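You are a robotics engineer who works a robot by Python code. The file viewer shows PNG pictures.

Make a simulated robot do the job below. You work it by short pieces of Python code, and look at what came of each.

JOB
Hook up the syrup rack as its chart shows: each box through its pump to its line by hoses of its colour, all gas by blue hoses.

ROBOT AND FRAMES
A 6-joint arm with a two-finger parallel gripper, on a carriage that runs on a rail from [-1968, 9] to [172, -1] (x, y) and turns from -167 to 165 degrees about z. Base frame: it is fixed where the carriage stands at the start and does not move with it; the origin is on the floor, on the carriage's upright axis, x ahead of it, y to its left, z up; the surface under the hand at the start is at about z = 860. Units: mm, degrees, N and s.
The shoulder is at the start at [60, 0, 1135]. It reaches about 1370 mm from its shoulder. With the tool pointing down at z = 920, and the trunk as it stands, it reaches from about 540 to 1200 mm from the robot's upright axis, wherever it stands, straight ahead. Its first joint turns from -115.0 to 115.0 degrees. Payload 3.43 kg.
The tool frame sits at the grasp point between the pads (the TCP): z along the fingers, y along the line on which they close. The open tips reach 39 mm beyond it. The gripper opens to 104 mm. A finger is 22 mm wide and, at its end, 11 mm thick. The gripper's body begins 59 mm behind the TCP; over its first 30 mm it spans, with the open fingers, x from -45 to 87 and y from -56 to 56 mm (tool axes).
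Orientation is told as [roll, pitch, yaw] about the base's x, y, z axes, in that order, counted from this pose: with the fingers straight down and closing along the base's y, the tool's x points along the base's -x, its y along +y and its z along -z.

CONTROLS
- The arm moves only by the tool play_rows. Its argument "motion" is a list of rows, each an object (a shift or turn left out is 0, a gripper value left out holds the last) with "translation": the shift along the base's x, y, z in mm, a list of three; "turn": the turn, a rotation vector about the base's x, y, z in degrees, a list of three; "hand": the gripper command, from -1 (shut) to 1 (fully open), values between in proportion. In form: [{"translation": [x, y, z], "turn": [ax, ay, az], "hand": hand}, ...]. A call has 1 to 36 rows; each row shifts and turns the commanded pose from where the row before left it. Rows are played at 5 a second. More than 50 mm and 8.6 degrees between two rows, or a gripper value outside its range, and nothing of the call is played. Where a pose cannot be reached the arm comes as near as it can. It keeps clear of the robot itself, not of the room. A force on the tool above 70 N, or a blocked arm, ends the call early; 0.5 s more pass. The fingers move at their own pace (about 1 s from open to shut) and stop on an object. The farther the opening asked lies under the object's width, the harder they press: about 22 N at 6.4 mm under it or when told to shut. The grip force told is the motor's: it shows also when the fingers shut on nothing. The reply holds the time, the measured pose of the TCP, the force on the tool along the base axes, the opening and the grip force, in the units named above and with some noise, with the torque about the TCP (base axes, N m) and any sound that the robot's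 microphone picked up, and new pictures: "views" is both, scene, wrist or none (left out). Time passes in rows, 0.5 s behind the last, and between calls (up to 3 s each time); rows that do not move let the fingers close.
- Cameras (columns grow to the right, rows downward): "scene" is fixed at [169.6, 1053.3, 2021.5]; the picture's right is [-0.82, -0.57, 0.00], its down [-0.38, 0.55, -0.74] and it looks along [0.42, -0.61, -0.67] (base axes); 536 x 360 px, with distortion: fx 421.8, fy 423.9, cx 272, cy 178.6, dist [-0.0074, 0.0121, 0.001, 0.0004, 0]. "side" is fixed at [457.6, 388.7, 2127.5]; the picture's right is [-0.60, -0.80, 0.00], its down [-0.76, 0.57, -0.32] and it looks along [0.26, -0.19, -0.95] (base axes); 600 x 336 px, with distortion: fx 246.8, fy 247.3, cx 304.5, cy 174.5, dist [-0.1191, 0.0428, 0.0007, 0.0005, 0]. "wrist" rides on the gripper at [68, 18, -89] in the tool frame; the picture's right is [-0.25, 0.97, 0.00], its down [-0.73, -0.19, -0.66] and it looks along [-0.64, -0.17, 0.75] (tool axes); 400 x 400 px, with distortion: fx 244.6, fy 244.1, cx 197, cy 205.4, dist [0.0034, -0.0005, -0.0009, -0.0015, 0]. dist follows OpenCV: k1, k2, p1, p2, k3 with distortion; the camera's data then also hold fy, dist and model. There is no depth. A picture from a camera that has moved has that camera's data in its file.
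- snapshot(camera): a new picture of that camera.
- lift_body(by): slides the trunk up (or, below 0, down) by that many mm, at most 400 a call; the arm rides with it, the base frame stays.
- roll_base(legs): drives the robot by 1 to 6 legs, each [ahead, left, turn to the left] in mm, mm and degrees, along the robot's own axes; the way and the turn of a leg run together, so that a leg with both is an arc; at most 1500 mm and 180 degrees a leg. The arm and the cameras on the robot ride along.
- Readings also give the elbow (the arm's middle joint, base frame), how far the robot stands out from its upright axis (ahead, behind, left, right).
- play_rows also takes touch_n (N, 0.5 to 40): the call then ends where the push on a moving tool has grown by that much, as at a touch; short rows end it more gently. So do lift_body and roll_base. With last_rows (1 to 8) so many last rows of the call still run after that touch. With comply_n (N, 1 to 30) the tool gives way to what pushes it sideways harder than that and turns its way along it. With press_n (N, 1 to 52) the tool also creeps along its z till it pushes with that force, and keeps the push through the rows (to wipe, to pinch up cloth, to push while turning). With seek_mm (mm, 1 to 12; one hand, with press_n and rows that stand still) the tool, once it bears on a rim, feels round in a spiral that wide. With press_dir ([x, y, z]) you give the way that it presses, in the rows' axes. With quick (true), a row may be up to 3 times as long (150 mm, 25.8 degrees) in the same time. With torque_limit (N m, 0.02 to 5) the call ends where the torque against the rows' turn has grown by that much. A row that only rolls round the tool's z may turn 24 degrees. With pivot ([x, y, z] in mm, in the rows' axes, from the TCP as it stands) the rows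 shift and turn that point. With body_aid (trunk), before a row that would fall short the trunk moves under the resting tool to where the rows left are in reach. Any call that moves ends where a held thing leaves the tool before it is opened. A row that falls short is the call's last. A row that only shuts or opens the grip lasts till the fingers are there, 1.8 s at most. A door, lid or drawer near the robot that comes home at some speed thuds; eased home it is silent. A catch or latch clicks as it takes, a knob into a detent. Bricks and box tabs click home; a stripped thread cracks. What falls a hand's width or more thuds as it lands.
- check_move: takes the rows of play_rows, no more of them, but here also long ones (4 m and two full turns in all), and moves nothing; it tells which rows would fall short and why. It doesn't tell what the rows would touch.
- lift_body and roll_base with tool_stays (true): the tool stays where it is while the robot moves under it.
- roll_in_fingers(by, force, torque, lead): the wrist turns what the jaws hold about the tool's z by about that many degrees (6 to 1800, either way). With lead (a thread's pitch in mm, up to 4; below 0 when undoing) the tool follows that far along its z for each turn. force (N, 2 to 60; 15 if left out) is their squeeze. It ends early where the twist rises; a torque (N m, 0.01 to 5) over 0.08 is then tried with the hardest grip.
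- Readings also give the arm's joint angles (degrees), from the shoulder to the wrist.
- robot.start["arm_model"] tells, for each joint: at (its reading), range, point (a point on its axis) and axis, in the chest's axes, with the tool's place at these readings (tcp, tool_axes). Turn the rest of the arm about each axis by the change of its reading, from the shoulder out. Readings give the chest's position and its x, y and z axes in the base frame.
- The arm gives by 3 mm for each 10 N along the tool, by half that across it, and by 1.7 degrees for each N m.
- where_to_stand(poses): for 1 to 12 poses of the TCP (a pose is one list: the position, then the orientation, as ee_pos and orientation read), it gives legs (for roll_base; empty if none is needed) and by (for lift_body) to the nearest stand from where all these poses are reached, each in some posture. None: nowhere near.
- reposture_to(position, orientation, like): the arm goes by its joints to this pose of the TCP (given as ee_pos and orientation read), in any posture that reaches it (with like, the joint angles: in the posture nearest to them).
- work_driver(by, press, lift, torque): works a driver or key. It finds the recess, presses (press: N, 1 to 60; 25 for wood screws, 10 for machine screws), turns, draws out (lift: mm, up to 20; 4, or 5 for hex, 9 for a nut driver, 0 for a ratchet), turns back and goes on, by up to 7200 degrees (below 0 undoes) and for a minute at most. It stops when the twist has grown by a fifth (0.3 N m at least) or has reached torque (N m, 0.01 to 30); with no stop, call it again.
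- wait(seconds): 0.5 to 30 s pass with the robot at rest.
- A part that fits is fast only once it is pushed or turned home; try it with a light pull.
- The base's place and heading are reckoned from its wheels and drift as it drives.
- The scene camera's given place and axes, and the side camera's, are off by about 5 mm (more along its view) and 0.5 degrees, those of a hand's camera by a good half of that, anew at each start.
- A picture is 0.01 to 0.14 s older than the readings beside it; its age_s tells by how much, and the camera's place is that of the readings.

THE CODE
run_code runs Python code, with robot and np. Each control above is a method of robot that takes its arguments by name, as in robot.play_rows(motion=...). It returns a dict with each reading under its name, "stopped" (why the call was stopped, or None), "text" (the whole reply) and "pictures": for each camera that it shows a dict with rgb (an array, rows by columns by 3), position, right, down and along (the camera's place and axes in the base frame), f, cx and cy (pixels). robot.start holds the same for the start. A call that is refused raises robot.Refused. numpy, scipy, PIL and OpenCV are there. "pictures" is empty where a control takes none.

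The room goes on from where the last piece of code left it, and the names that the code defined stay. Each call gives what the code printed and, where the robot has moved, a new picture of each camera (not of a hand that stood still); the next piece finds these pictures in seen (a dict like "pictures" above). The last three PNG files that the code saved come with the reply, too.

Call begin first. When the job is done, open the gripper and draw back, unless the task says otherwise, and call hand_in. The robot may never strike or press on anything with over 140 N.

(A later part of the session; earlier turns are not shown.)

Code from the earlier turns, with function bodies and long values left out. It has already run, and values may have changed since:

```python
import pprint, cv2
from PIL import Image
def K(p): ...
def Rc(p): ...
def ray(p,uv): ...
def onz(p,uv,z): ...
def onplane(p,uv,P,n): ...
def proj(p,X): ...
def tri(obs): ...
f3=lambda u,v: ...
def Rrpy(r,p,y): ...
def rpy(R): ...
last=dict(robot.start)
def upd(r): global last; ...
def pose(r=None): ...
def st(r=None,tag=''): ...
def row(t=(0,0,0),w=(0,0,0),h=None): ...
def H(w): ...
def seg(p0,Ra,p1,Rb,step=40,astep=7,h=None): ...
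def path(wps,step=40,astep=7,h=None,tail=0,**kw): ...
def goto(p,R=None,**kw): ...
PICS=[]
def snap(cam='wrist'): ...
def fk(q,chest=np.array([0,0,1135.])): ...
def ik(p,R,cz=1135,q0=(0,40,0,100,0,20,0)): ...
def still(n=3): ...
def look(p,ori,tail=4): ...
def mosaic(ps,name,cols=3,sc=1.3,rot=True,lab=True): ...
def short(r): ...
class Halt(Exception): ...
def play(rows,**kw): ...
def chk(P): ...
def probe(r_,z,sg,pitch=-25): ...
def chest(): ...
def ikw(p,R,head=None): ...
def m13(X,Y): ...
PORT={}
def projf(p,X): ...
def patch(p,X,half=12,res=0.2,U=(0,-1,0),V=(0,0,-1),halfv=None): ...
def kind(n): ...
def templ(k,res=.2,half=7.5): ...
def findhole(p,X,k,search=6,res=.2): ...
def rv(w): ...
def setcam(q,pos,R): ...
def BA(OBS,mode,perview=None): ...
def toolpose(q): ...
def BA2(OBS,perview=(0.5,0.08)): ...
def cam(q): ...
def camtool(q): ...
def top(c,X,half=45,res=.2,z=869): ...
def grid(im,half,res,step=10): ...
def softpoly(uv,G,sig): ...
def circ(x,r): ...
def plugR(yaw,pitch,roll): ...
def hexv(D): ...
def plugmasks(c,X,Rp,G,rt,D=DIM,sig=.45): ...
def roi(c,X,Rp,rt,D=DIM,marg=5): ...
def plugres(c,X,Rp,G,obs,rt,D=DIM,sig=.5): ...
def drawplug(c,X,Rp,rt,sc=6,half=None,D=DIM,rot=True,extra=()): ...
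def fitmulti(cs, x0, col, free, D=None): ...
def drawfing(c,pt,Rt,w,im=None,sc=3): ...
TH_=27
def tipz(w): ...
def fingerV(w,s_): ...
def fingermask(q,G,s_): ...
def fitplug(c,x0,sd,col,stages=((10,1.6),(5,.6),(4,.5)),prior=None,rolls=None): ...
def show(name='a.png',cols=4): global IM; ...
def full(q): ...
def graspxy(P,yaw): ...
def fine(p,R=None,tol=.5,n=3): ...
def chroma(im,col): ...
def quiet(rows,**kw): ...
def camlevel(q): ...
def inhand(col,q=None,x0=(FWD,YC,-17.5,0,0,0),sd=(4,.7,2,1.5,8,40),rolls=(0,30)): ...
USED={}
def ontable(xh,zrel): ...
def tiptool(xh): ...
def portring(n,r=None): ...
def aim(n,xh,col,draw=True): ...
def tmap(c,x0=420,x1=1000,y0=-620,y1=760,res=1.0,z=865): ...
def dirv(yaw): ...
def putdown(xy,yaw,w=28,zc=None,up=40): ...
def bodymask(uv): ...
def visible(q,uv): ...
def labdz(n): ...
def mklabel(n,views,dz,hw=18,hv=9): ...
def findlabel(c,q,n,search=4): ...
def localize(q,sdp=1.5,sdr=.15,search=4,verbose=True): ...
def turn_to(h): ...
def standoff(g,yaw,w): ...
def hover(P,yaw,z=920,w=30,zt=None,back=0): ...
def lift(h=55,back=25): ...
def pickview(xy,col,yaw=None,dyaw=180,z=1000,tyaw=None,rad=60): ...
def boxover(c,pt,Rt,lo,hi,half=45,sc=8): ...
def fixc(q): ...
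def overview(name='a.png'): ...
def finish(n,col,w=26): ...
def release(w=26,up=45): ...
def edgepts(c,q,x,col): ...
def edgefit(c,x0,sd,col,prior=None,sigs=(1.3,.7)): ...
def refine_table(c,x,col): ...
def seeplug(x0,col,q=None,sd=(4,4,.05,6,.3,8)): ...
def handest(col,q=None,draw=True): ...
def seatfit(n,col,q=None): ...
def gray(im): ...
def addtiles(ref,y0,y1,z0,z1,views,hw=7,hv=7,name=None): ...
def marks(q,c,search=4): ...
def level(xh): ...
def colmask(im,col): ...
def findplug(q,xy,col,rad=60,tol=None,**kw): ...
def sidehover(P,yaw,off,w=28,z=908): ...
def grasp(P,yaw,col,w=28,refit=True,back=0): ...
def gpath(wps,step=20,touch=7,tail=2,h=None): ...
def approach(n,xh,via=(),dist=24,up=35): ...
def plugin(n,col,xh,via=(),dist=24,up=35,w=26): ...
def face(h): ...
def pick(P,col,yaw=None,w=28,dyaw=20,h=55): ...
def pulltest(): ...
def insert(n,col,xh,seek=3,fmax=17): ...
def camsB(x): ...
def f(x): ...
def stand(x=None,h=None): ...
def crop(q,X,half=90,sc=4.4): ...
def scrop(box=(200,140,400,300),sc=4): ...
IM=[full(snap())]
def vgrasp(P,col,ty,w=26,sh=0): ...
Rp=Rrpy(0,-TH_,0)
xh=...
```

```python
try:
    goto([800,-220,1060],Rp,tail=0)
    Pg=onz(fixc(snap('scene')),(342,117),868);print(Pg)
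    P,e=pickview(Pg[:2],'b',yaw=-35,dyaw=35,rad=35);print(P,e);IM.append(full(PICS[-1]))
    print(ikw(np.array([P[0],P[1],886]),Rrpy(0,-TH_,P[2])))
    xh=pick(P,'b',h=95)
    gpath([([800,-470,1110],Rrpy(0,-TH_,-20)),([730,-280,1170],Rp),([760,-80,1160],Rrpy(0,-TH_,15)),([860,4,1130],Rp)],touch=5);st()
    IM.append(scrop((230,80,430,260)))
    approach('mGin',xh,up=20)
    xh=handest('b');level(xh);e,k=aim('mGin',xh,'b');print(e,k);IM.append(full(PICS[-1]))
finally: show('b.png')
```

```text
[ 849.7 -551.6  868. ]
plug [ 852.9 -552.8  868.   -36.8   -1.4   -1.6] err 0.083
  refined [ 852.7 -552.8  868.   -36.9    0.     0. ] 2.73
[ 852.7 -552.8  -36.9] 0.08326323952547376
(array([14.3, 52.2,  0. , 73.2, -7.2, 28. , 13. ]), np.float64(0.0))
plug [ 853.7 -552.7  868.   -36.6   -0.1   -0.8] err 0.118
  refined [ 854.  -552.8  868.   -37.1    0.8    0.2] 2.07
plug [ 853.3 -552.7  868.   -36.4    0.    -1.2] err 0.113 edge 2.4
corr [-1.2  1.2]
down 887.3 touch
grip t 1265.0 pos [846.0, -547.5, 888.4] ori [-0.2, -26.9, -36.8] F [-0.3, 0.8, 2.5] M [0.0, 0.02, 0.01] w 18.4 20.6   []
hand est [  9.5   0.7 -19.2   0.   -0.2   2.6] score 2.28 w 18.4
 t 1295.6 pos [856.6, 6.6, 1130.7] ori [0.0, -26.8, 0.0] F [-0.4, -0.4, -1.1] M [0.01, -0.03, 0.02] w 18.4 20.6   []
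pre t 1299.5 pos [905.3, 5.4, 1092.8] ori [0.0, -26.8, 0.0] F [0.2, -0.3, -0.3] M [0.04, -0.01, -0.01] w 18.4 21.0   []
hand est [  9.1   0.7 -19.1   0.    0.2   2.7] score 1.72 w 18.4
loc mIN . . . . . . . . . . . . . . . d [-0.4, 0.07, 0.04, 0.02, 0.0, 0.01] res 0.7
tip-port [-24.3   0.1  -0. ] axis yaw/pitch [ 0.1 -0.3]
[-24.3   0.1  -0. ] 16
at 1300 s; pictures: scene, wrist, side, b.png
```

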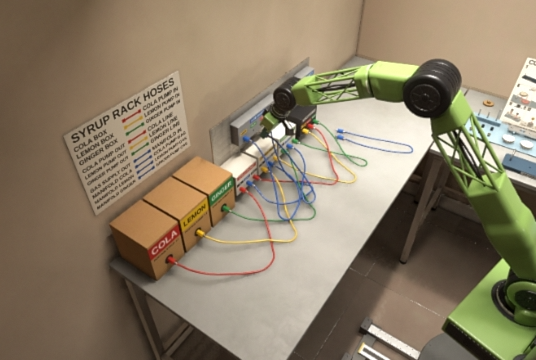

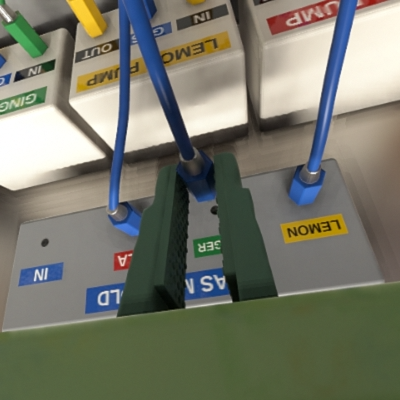

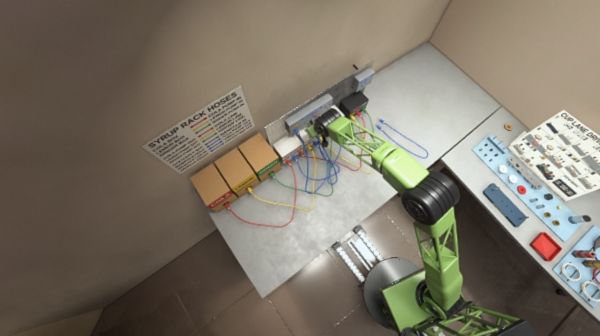

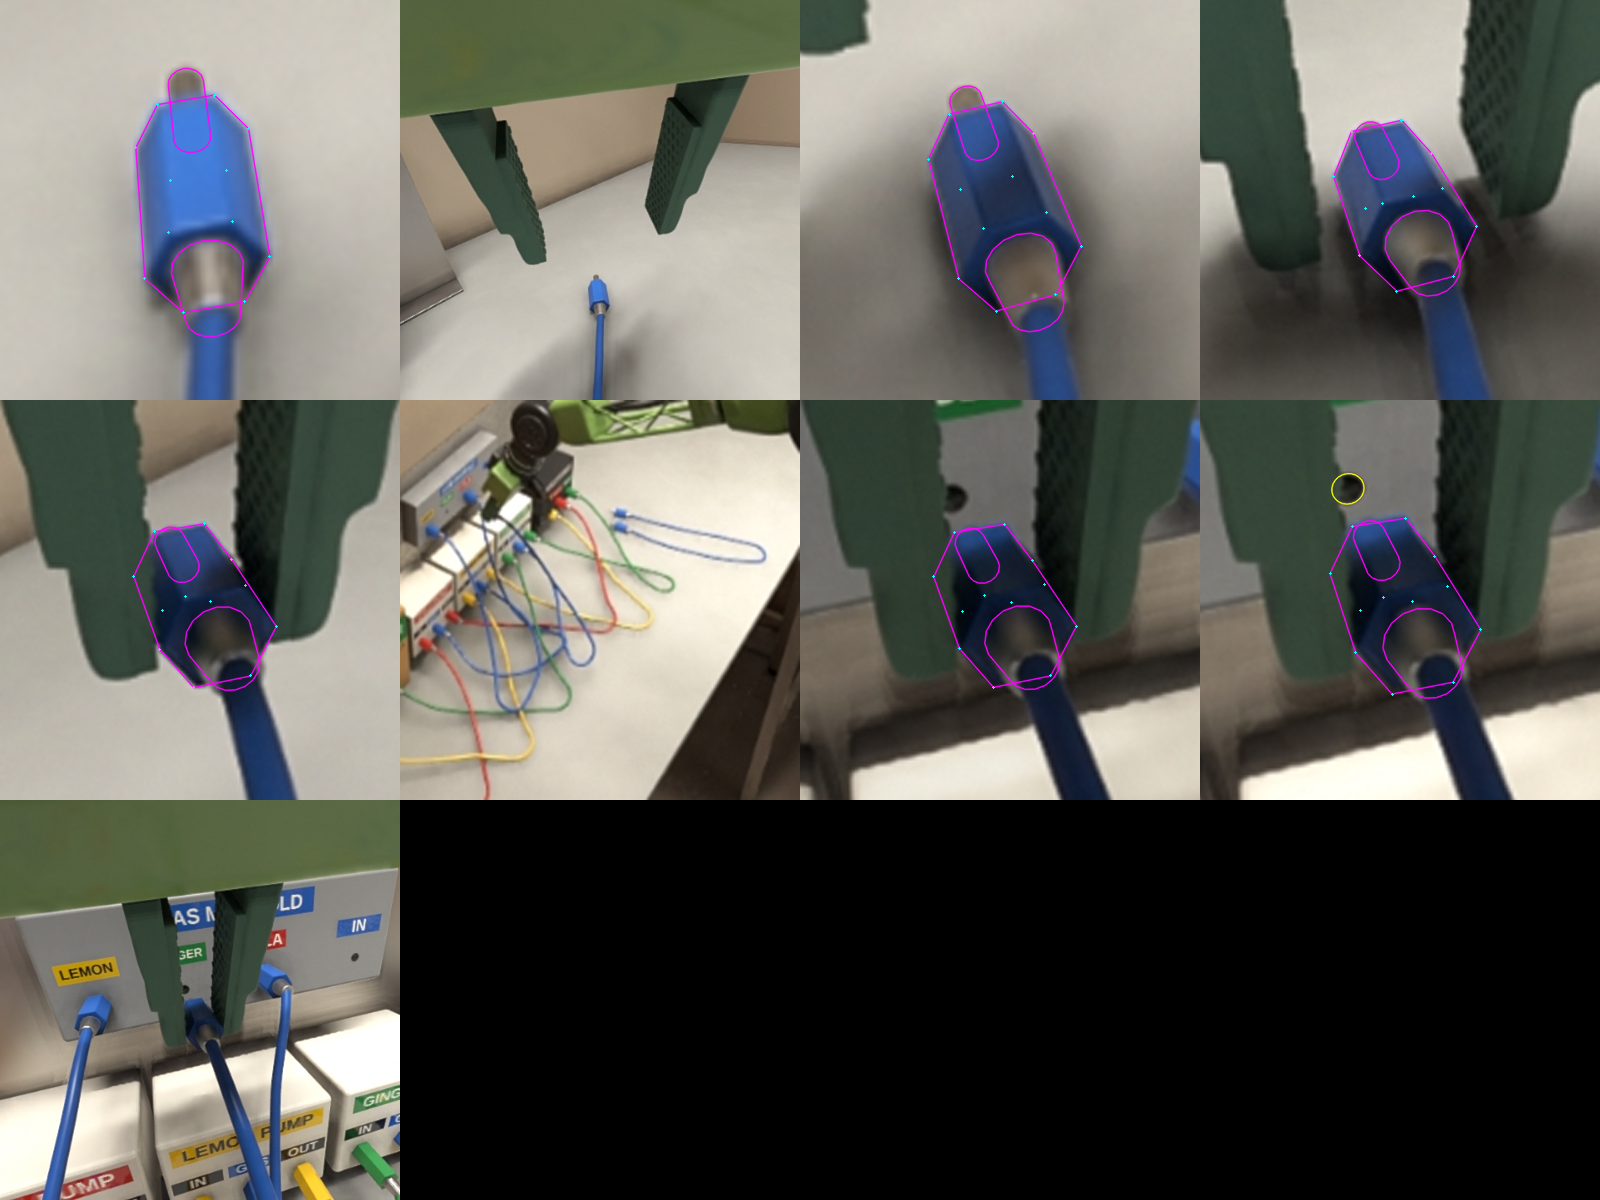

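```python
try:
    ok=insert('mGin','b',xh)
    if ok:
        finish('mGin','b')
        path([([830,-20,1180],Rp),([760,-330,1130],Rp)],tail=0)
        P,e=pickview((785,-400),'b',yaw=5,dyaw=30,rad=25);print(P,e);PA=P
        PB,e=findplug(PICS[-1],np.array([806,-443.]),'b',yaw=18,dyaw=30,rad=25);IM.append(full(PICS[-1]))
finally: show('b.png')
```

```text
loc mIN . . . . . . . . . . . . . . . d [-0.4, 0.07, 0.05, 0.02, 0.0, 0.02] res 0.7
tip-port [-24.3   0.1  -0. ] axis yaw/pitch [ 0.1 -0.3]
loc mIN . . . . . . . . . . d [0.18, 0.39, 0.4, -0.0, -0.04, -0.01] res 0.7
tip-port [-4.8  1.   2.2] axis yaw/pitch [ 0.  -0.3]
first push depth 6.6 free [-1.6, 2.7, -1.1]
EXTRA {'heard': 'snap'}
push 14.4 t 1306.9 pos [943.0, 6.0, 1092.6] ori [0.0, -26.8, 0.2] F [-2.9, 2.6, 0.3] M [0.05, 0.02, 0.05] w 18.4 20.6 STOP: stopped in row 14: the force on the tool changed by as much as was asked; the commanded pose now lies on the row's line, as far along as the tool got [('heard', 'snap')]
loc . . . . . . . . d [0.32, -0.18, -0.31, 0.02, 0.03, -0.03] res 1.0
tip-port [14.7  0.1 -0.9] axis yaw/pitch [ 0.2 -0.4]
depth 14.7 heard snap ok True
pull: F [5.77, 3.68, 0.49] dx -0.2 cmd 3.4
back [942.8, 6.1, 1092.4] [2.46, 2.57, 0.32]
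seat mGin gap 0.2 ang [ 0.1 -0.6  2.1] 2.15 marks 10
plug [ 780.9 -400.1  868.     5.4   -1.7    2.8] err 0.078
  refined [ 780.7 -399.9  868.     5.    -0.     2.2] 2.85
[ 780.7 -399.9    5. ] 0.07847694918954451
plug [ 803.9 -444.3  868.    15.3   -2.6   -7.1] err 0.071
  refined [ 803.7 -444.   868.    14.7    0.    -0.3] 2.83
at 1318 s; pictures: scene, wrist, side, b.png
```

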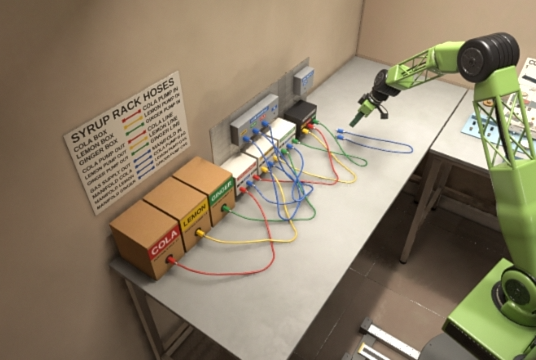

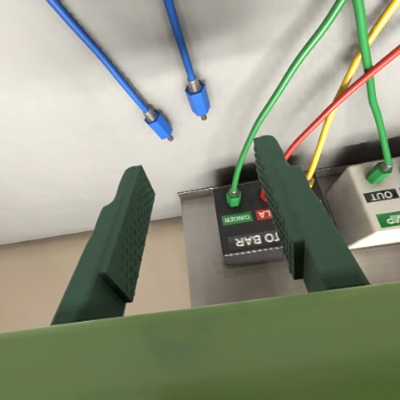

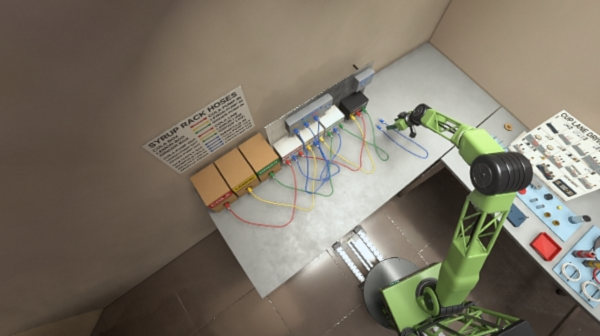

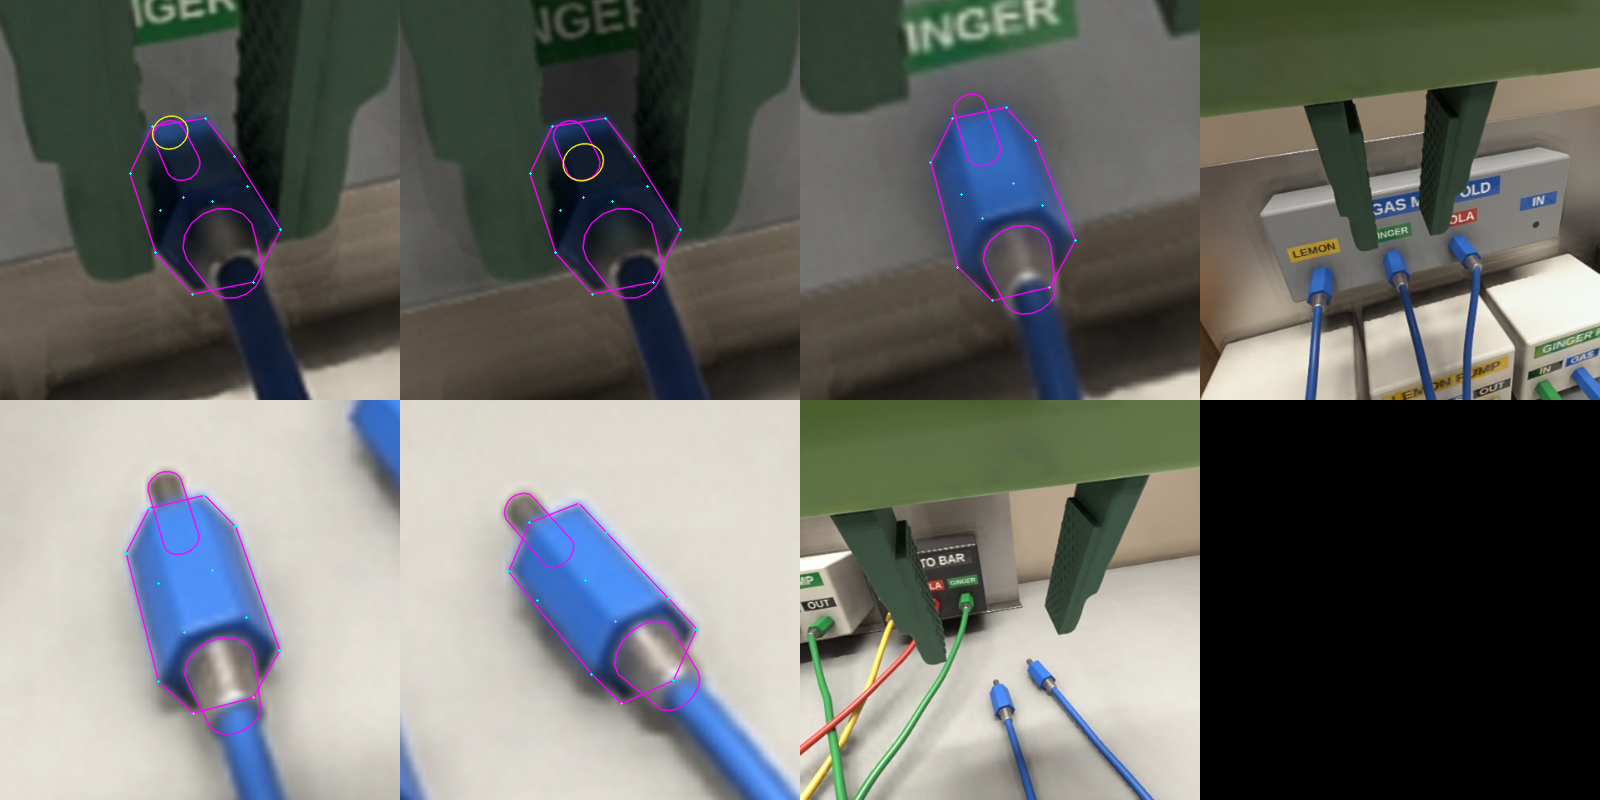

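```python
W=[([700,-310,990],Rrpy(0,-TH_,35)),([560,-220,1010],Rrpy(0,-TH_,70)),([580,-140,1140],Rrpy(0,-TH_,70)),([730,-100,1180],Rrpy(0,-TH_,35)),([860,-130,1135],Rp)]
js=[ikw(np.array(w[0],float),w[1])[0] for w in W]
for j in js: print(j)
assert all(abs(j[0])<20 and j[5]>12 and abs(j[6])<170 for j in js)
try:
    xh=pick(PA,'b',h=85)
    gpath(W[:2],touch=5);IM.append(scrop((260,80,440,240)))
    gpath(W[2:],touch=5);st();IM.append(scrop((260,80,440,240)))
    approach('mIN',xh,up=20)
    xh=handest('b');level(xh);e,k=aim('mIN',xh,'b');print(e,k);IM.append(full(PICS[-1]))
finally: show('b.png')
```

```text
[ 11.6  33.4   0.  101.2  39.5  38.9 -91.6]
[  11.1   25.5    0.   114.4   36.4   49.5 -122.6]
[   4.    18.     0.   107.6   32.2   58.3 -107.4]
[ -4.2  22.6   0.   94.4  26.7  46.7 -61.7]
[ -7.4  32.4   0.   82.5   5.7  38.4 -11.4]
plug [ 780.1 -399.9  868.     4.9   -0.1   -0.8] err 0.121
  refined [ 780.2 -399.8  868.     5.2    0.7   -0.2] 2.19
plug [ 781.1 -400.2  868.     5.2   -0.8    2.7] err 0.101 edge 2.37
corr [ 1.4 -1.2]
down 888.7 touch
grip t 1325.7 pos [769.5, -401.4, 886.1] ori [0.0, -26.9, 5.2] F [0.9, 0.4, 1.8] M [0.01, -0.01, 0.03] w 18.3 20.8   []
hand est [ 10.4   0.7 -18.8   0.   -0.4   2.9] score 2.11 w 18.3
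 t 1357.3 pos [857.9, -132.0, 1134.0] ori [0.2, -27.0, -0.2] F [-1.0, -0.9, -0.4] M [-0.04, -0.04, 0.02] w 18.3 20.2   []
pre t 1361.2 pos [904.4, -135.7, 1093.7] ori [-0.1, -26.6, -0.4] F [0.6, 0.0, 0.1] M [-0.02, -0.04, 0.0] w 18.3 20.6   []
hand est [ 10.6   0.7 -19.1   0.   -0.1   3.3] score 1.87 w 18.3
loc . . . . . . . . . . . . . . d [-0.16, -0.27, 0.32, -0.01, 0.0, -0.02] res 0.5
tip-port [-22.8  -1.6   0.8] axis yaw/pitch [-0.5 -0.3]
[-22.8  -1.6   0.8] 14
at 1361 s; pictures: scene, wrist, side, b.png
```

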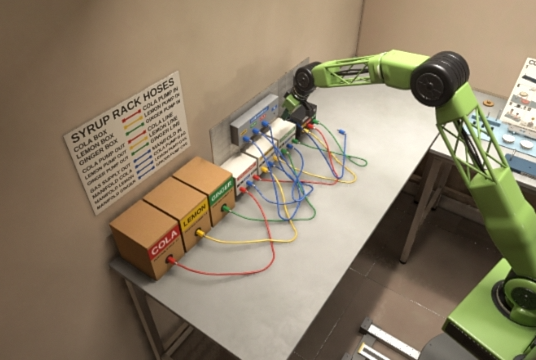

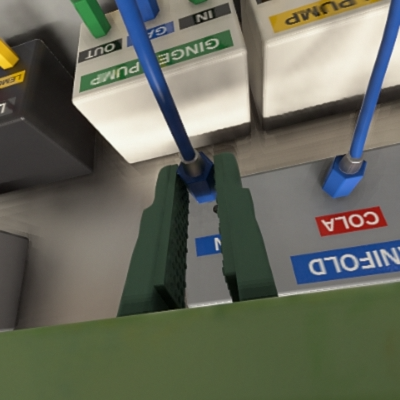

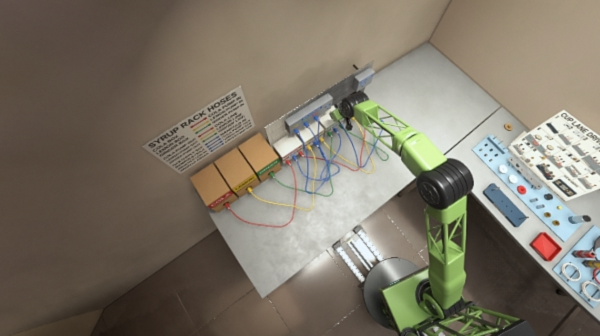

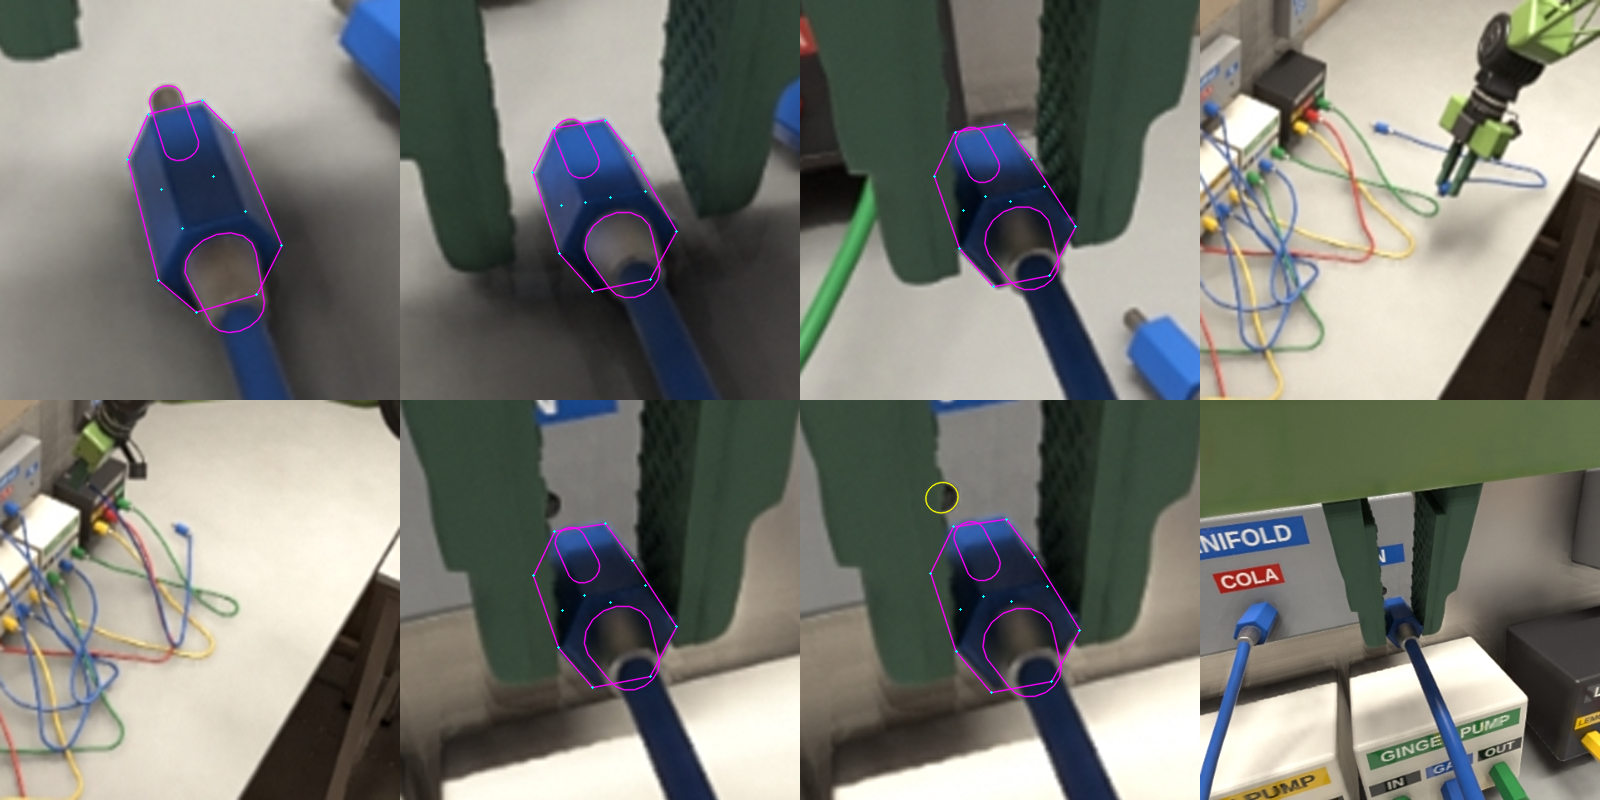

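```python
try:
    ok=insert('mIN','b',xh)
    if ok:
        finish('mIN','b')
        path([([830,-150,1180],Rp),([750,-400,1110],Rp)],tail=0)
        P,e=pickview((795,-442),'b',yaw=0,dyaw=50,rad=35);print(P,e);PB=P
        IM.append(full(PICS[-1]));Image.fromarray(tmap(cam(PICS[-1]),700,900,-540,-300,.35,865)).save('c.png')
finally: show('b.png')
```

```text
loc . . . . . . . . . . . . . . d [-0.16, -0.27, 0.32, -0.01, 0.0, -0.02] res 0.5
tip-port [-22.8  -1.6   0.8] axis yaw/pitch [-0.5 -0.3]
loc . . . . . . . . . . d [-0.17, 0.85, -0.01, 0.05, 0.01, -0.04] res 0.5
tip-port [-4.5 -0.1 -0.4] axis yaw/pitch [-0.4 -0.3]
first push depth 6.4 free [-2.8, -1.5, -4.1]
EXTRA {'heard': 'snap'}
push 15.1 t 1368.3 pos [941.9, -132.8, 1092.2] ori [0.0, -26.0, -0.5] F [-5.0, -0.9, -2.0] M [-0.02, 0.04, 0.0] w 18.3 20.6 STOP: stopped in row 13: the force on the tool changed by as much as was asked; the commanded pose now lies on the row's line, as far along as the tool got [('heard', 'snap')]
loc . . . . . . d [0.14, -0.85, 0.17, 0.02, 0.0, -0.02] res 0.5
tip-port [15.   0.1 -1. ] axis yaw/pitch [-0.5 -0.9]
depth 15.0 heard snap ok True
pull: F [8.84, 1.28, -2.2] dx -1.4 cmd 3.6
back [940.5, -133.9, 1092.8] [2.06, 1.45, -2.38]
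seat mIN gap 0.5 ang [-0.2 -0.5 62. ] 2.29 marks 8
plug [ 793.9 -440.8  868.    -9.1   -0.3    0.5] err 0.163
  refined [ 793.8 -440.8  868.    -7.9    0.    -1.4] 2.87
[ 793.8 -440.8   -7.9] 0.16263105713814283
at 1378 s; pictures: scene, wrist, side, c.png, b.png
```

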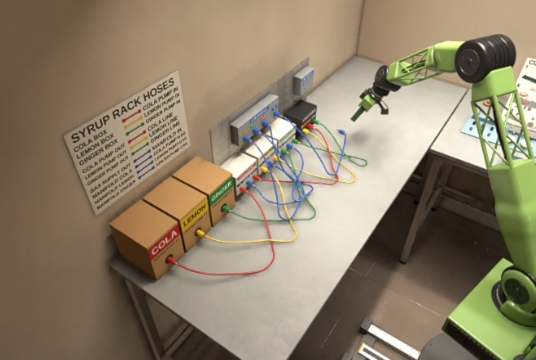

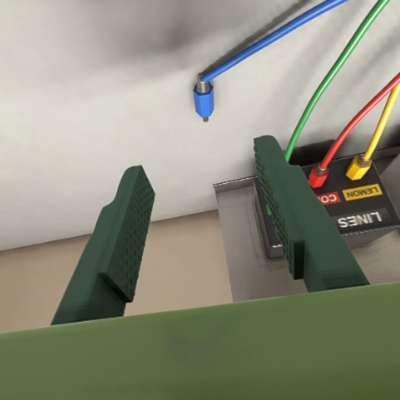

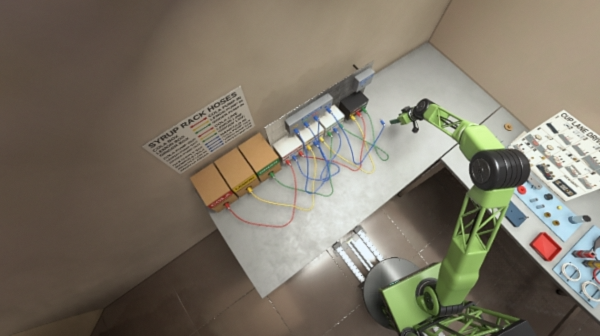

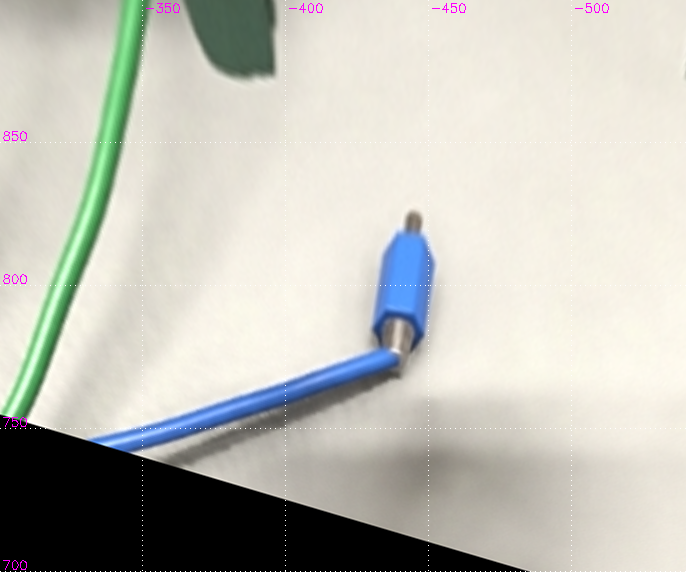

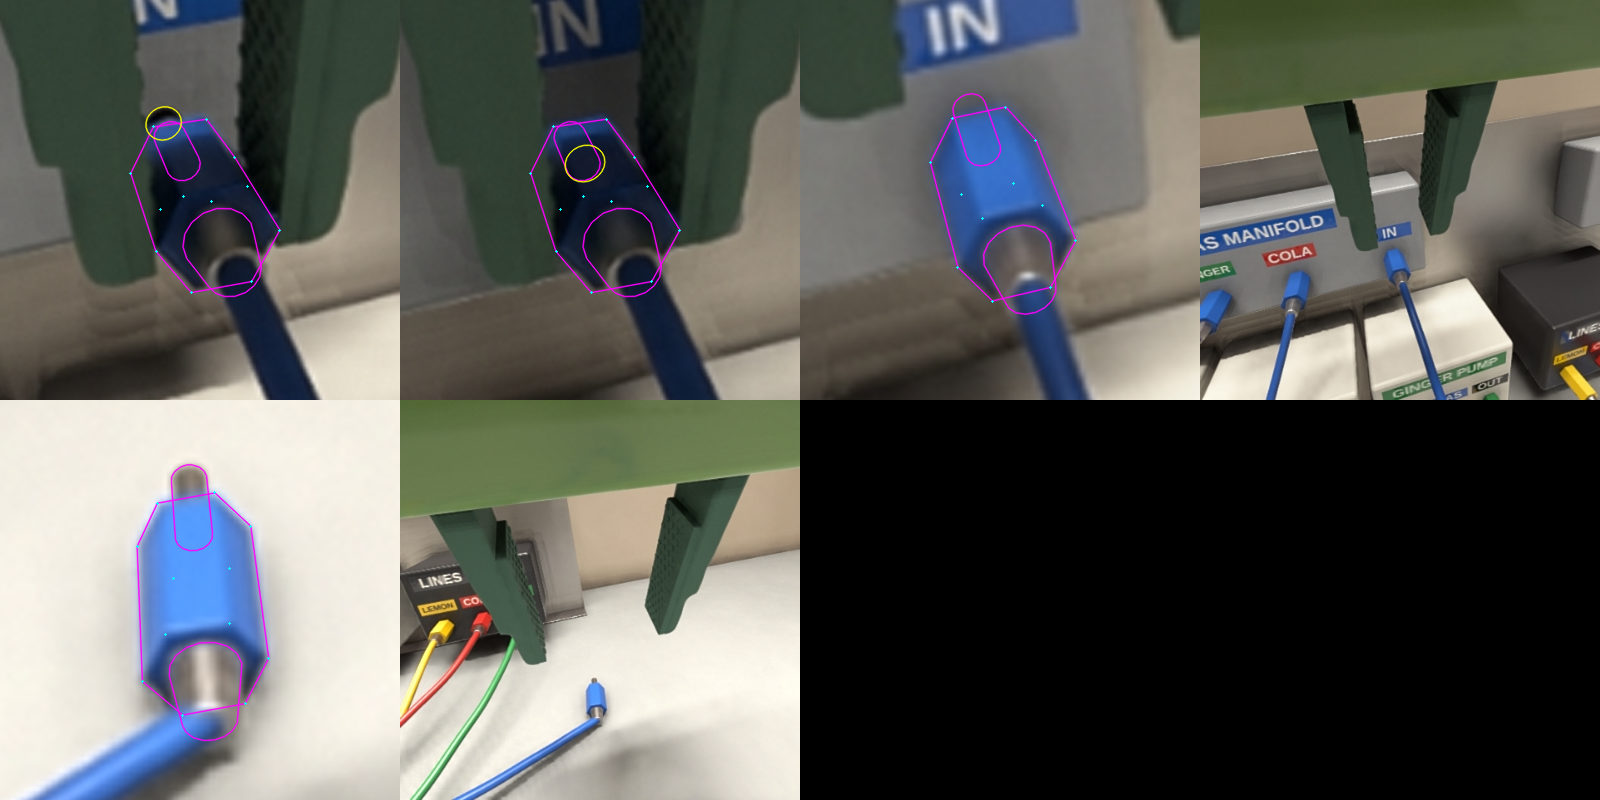

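```python
try:
    xh=pick(PB,'b',h=95)
    gpath([([790,-430,1080],Rrpy(0,-TH_,-10)),([855,-372,1130],Rp)],touch=5);st()
    approach('sup',xh,up=20)
    xh=handest('b');level(xh);e,k=aim('sup',xh,'b');print(e,k);IM.append(full(PICS[-1]))
finally: show('b.png')
```

```text
plug [ 795.1 -441.6  868.    -8.5    0.    -0.8] err 0.175
  refined [ 795.3 -441.6  868.    -8.1    0.5   -0.7] 2.13
plug [ 794.6 -440.7  867.9   -8.1    0.4    2.3] err 0.222 edge 2.26
corr [-0.4 -1.8]
down 888.3 touch
grip t 1385.7 pos [786.2, -440.8, 886.7] ori [0.2, -26.8, -8.3] F [-0.3, 1.3, 2.3] M [0.02, -0.01, 0.02] w 18.3 20.9   []
hand est [ 10.6   0.7 -19.4   0.   -0.1   3.8] score 2.21 w 18.3
 t 1395.9 pos [854.2, -371.1, 1129.9] ori [-0.1, -26.9, -0.2] F [0.5, 0.4, -0.5] M [-0.02, 0.01, 0.0] w 18.3 21.5   []
pre t 1399.6 pos [903.0, -370.3, 1094.9] ori [-0.1, -26.9, -0.2] F [0.6, -0.6, -0.4] M [0.0, 0.0, -0.02] w 18.3 21.1   []
hand est [  9.7   0.7 -19.1   0.   -0.    3. ] score 1.81 w 18.3
loc . . . . . . . . . d [0.02, 1.5, 0.08, 0.01, 0.0, 0.06] res 0.8
tip-port [-24.2   0.5   1.7] axis yaw/pitch [-0.2 -0. ]
[-24.2   0.5   1.7] 9
at 1400 s; pictures: scene, wrist, side, b.png
```

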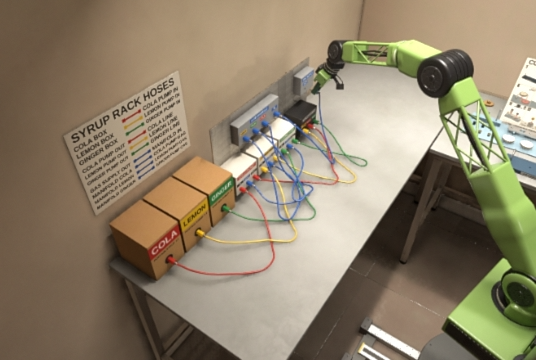

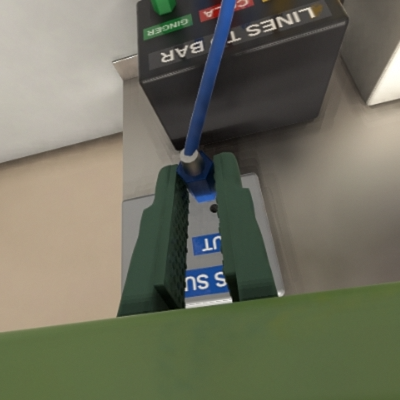

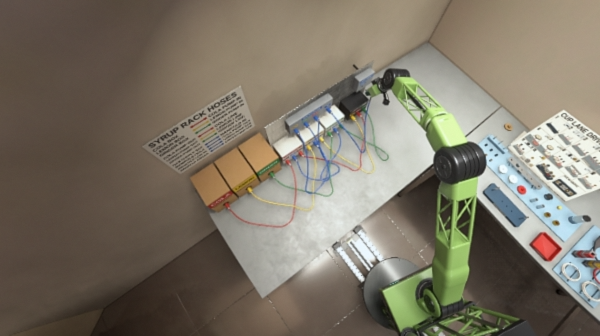

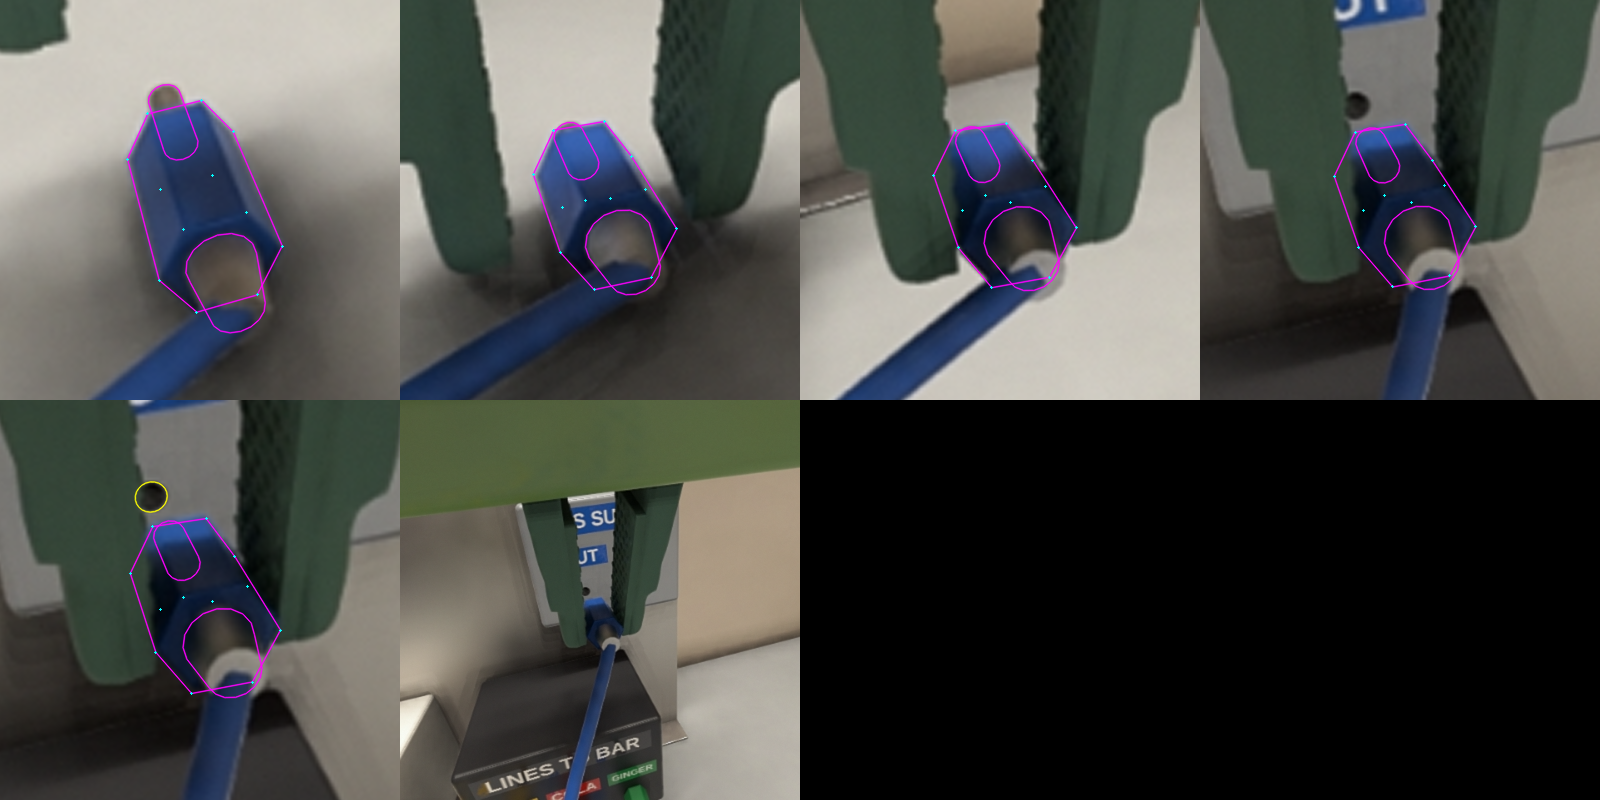

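```python
try:
    ok=insert('sup','b',xh)
    if ok: finish('sup','b')
    print(len(USED),USED)
finally: show('b.png')
```

```text
loc . . . . . . . . . d [0.02, 1.5, 0.09, 0.01, 0.0, 0.06] res 0.8
tip-port [-24.2   0.5   1.7] axis yaw/pitch [-0.2 -0. ]
loc . . d [-0.22, -0.43, -0.21, -0.01, 0.0, 0.0] res 0.1
tip-port [-5.6  0.3  1.4] axis yaw/pitch [-0.2  0.3]
first push depth 6.9 free [-2.2, 1.6, 0.0]
EXTRA {'heard': 'snap'}
push 16.1 t 1407.2 pos [942.9, -369.6, 1093.2] ori [0.5, -26.3, -0.2] F [-4.9, 1.3, 2.0] M [0.02, 0.01, 0.02] w 18.3 21.3 STOP: stopped in row 14: the force on the tool changed by as much as was asked; the commanded pose now lies on the row's line, as far along as the tool got [('heard', 'snap')]
loc  d [0.0, 0.0, 0.0, 0.0, 0.0, 0.0] res None
tip-port [15.6  0.3 -0.5] axis yaw/pitch [-0.  -0.6]
depth 15.6 heard snap ok True
pull: F [5.08, -0.51, 1.59] dx -0.4 cmd 3.0
back [942.6, -369.5, 1092.8] [-0.17, 0.69, -0.49]
seat sup gap 0.2 ang [ 0.6 -0.6  0.2] 2.19 marks 1
20 {'lOUT': 'y', 'Llem': 'y', 'Lgin': 'g', 'gOUT': 'g', 'Lcol': 'r', 'cOUT': 'r', 'Bgin': 'g', 'gIN': 'g', 'lGAS': 'b', 'Bcol': 'r', 'cIN': 'r', 'lIN': 'y', 'Blem': 'y', 'mCol': 'b', 'cGAS': 'b', 'mLem': 'b', 'gGAS': 'b', 'mGin': 'b', 'mIN': 'b', 'sup': 'b'}
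at 1413 s; pictures: scene, wrist, side, b.png
```

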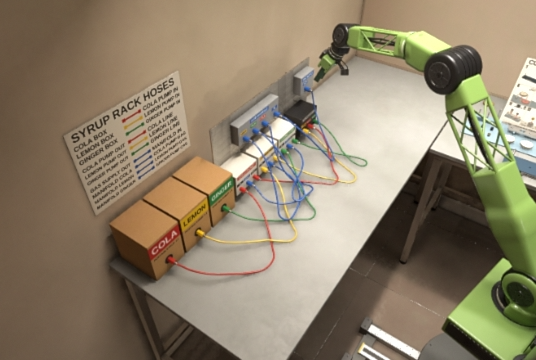

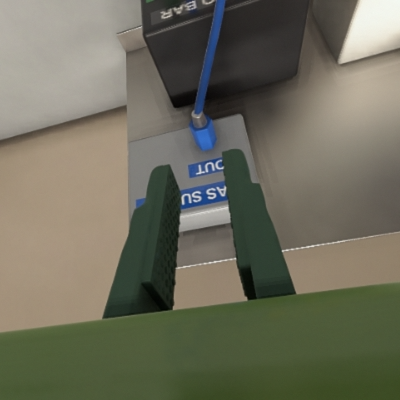

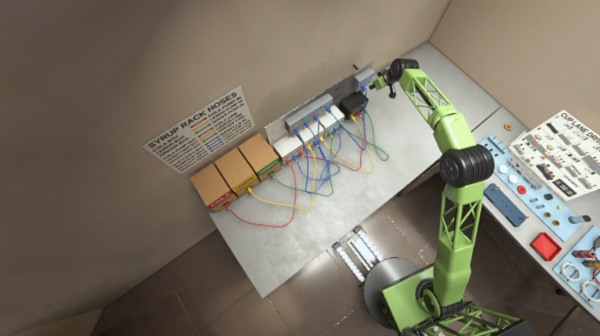

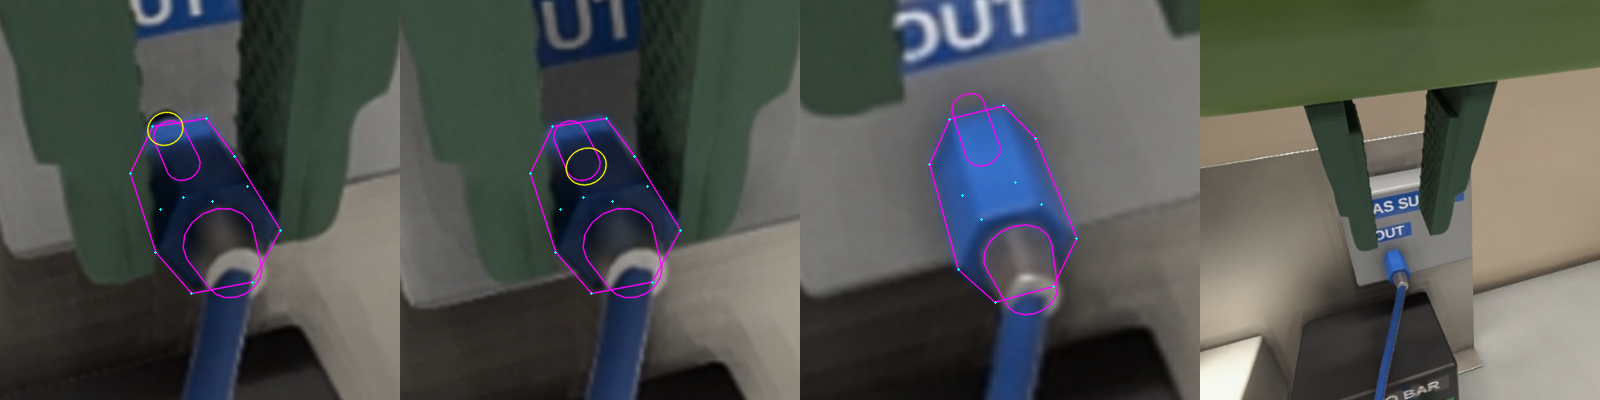

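```python
cands=[q for q in PICS if q['cam']=='wrist' and q['id']>len(PICS)-140 and np.linalg.norm(cam(q)['position']-PORT['cOUT'])<200 and q['w']>22]
for q in cands[-3:]: print(q['id'],q['ee_pos']);seatfit('cOUT','r',q)
show('c.png')
INS=[]
try:
    path([([850,-369,1160],Rp),([810,-390,1060],Rrpy(0,-TH_,0))],h=H(100),tail=3);INS.append(snap())
    path([([800,-380,1150],Rp),([830,-200,1140],Rrpy(0,-15,0))],tail=3);INS.append(snap())
    path([([830,-40,1140],Rrpy(0,-15,0))],tail=3);INS.append(snap())
    goto([790,-40,1170],Rrpy(0,-15,0),tail=0);stand(None,12)
    path([([830,130,1140],Rrpy(0,-15,0))],tail=3);INS.append(snap())
    path([([790,300,1150],Rp),([790,400,1070],Rp)],tail=3);INS.append(snap())
finally:
    mosaic([cv2.resize(full(q),(600,600),interpolation=cv2.INTER_CUBIC) for q in INS],'b.png',3,1,rot=False)
```

```text
stand [-134.7, 2.6, 11.6] [708.0, 383.5, 1170.8]  {}
at 1427 s; pictures: scene, wrist, side, b.png
```

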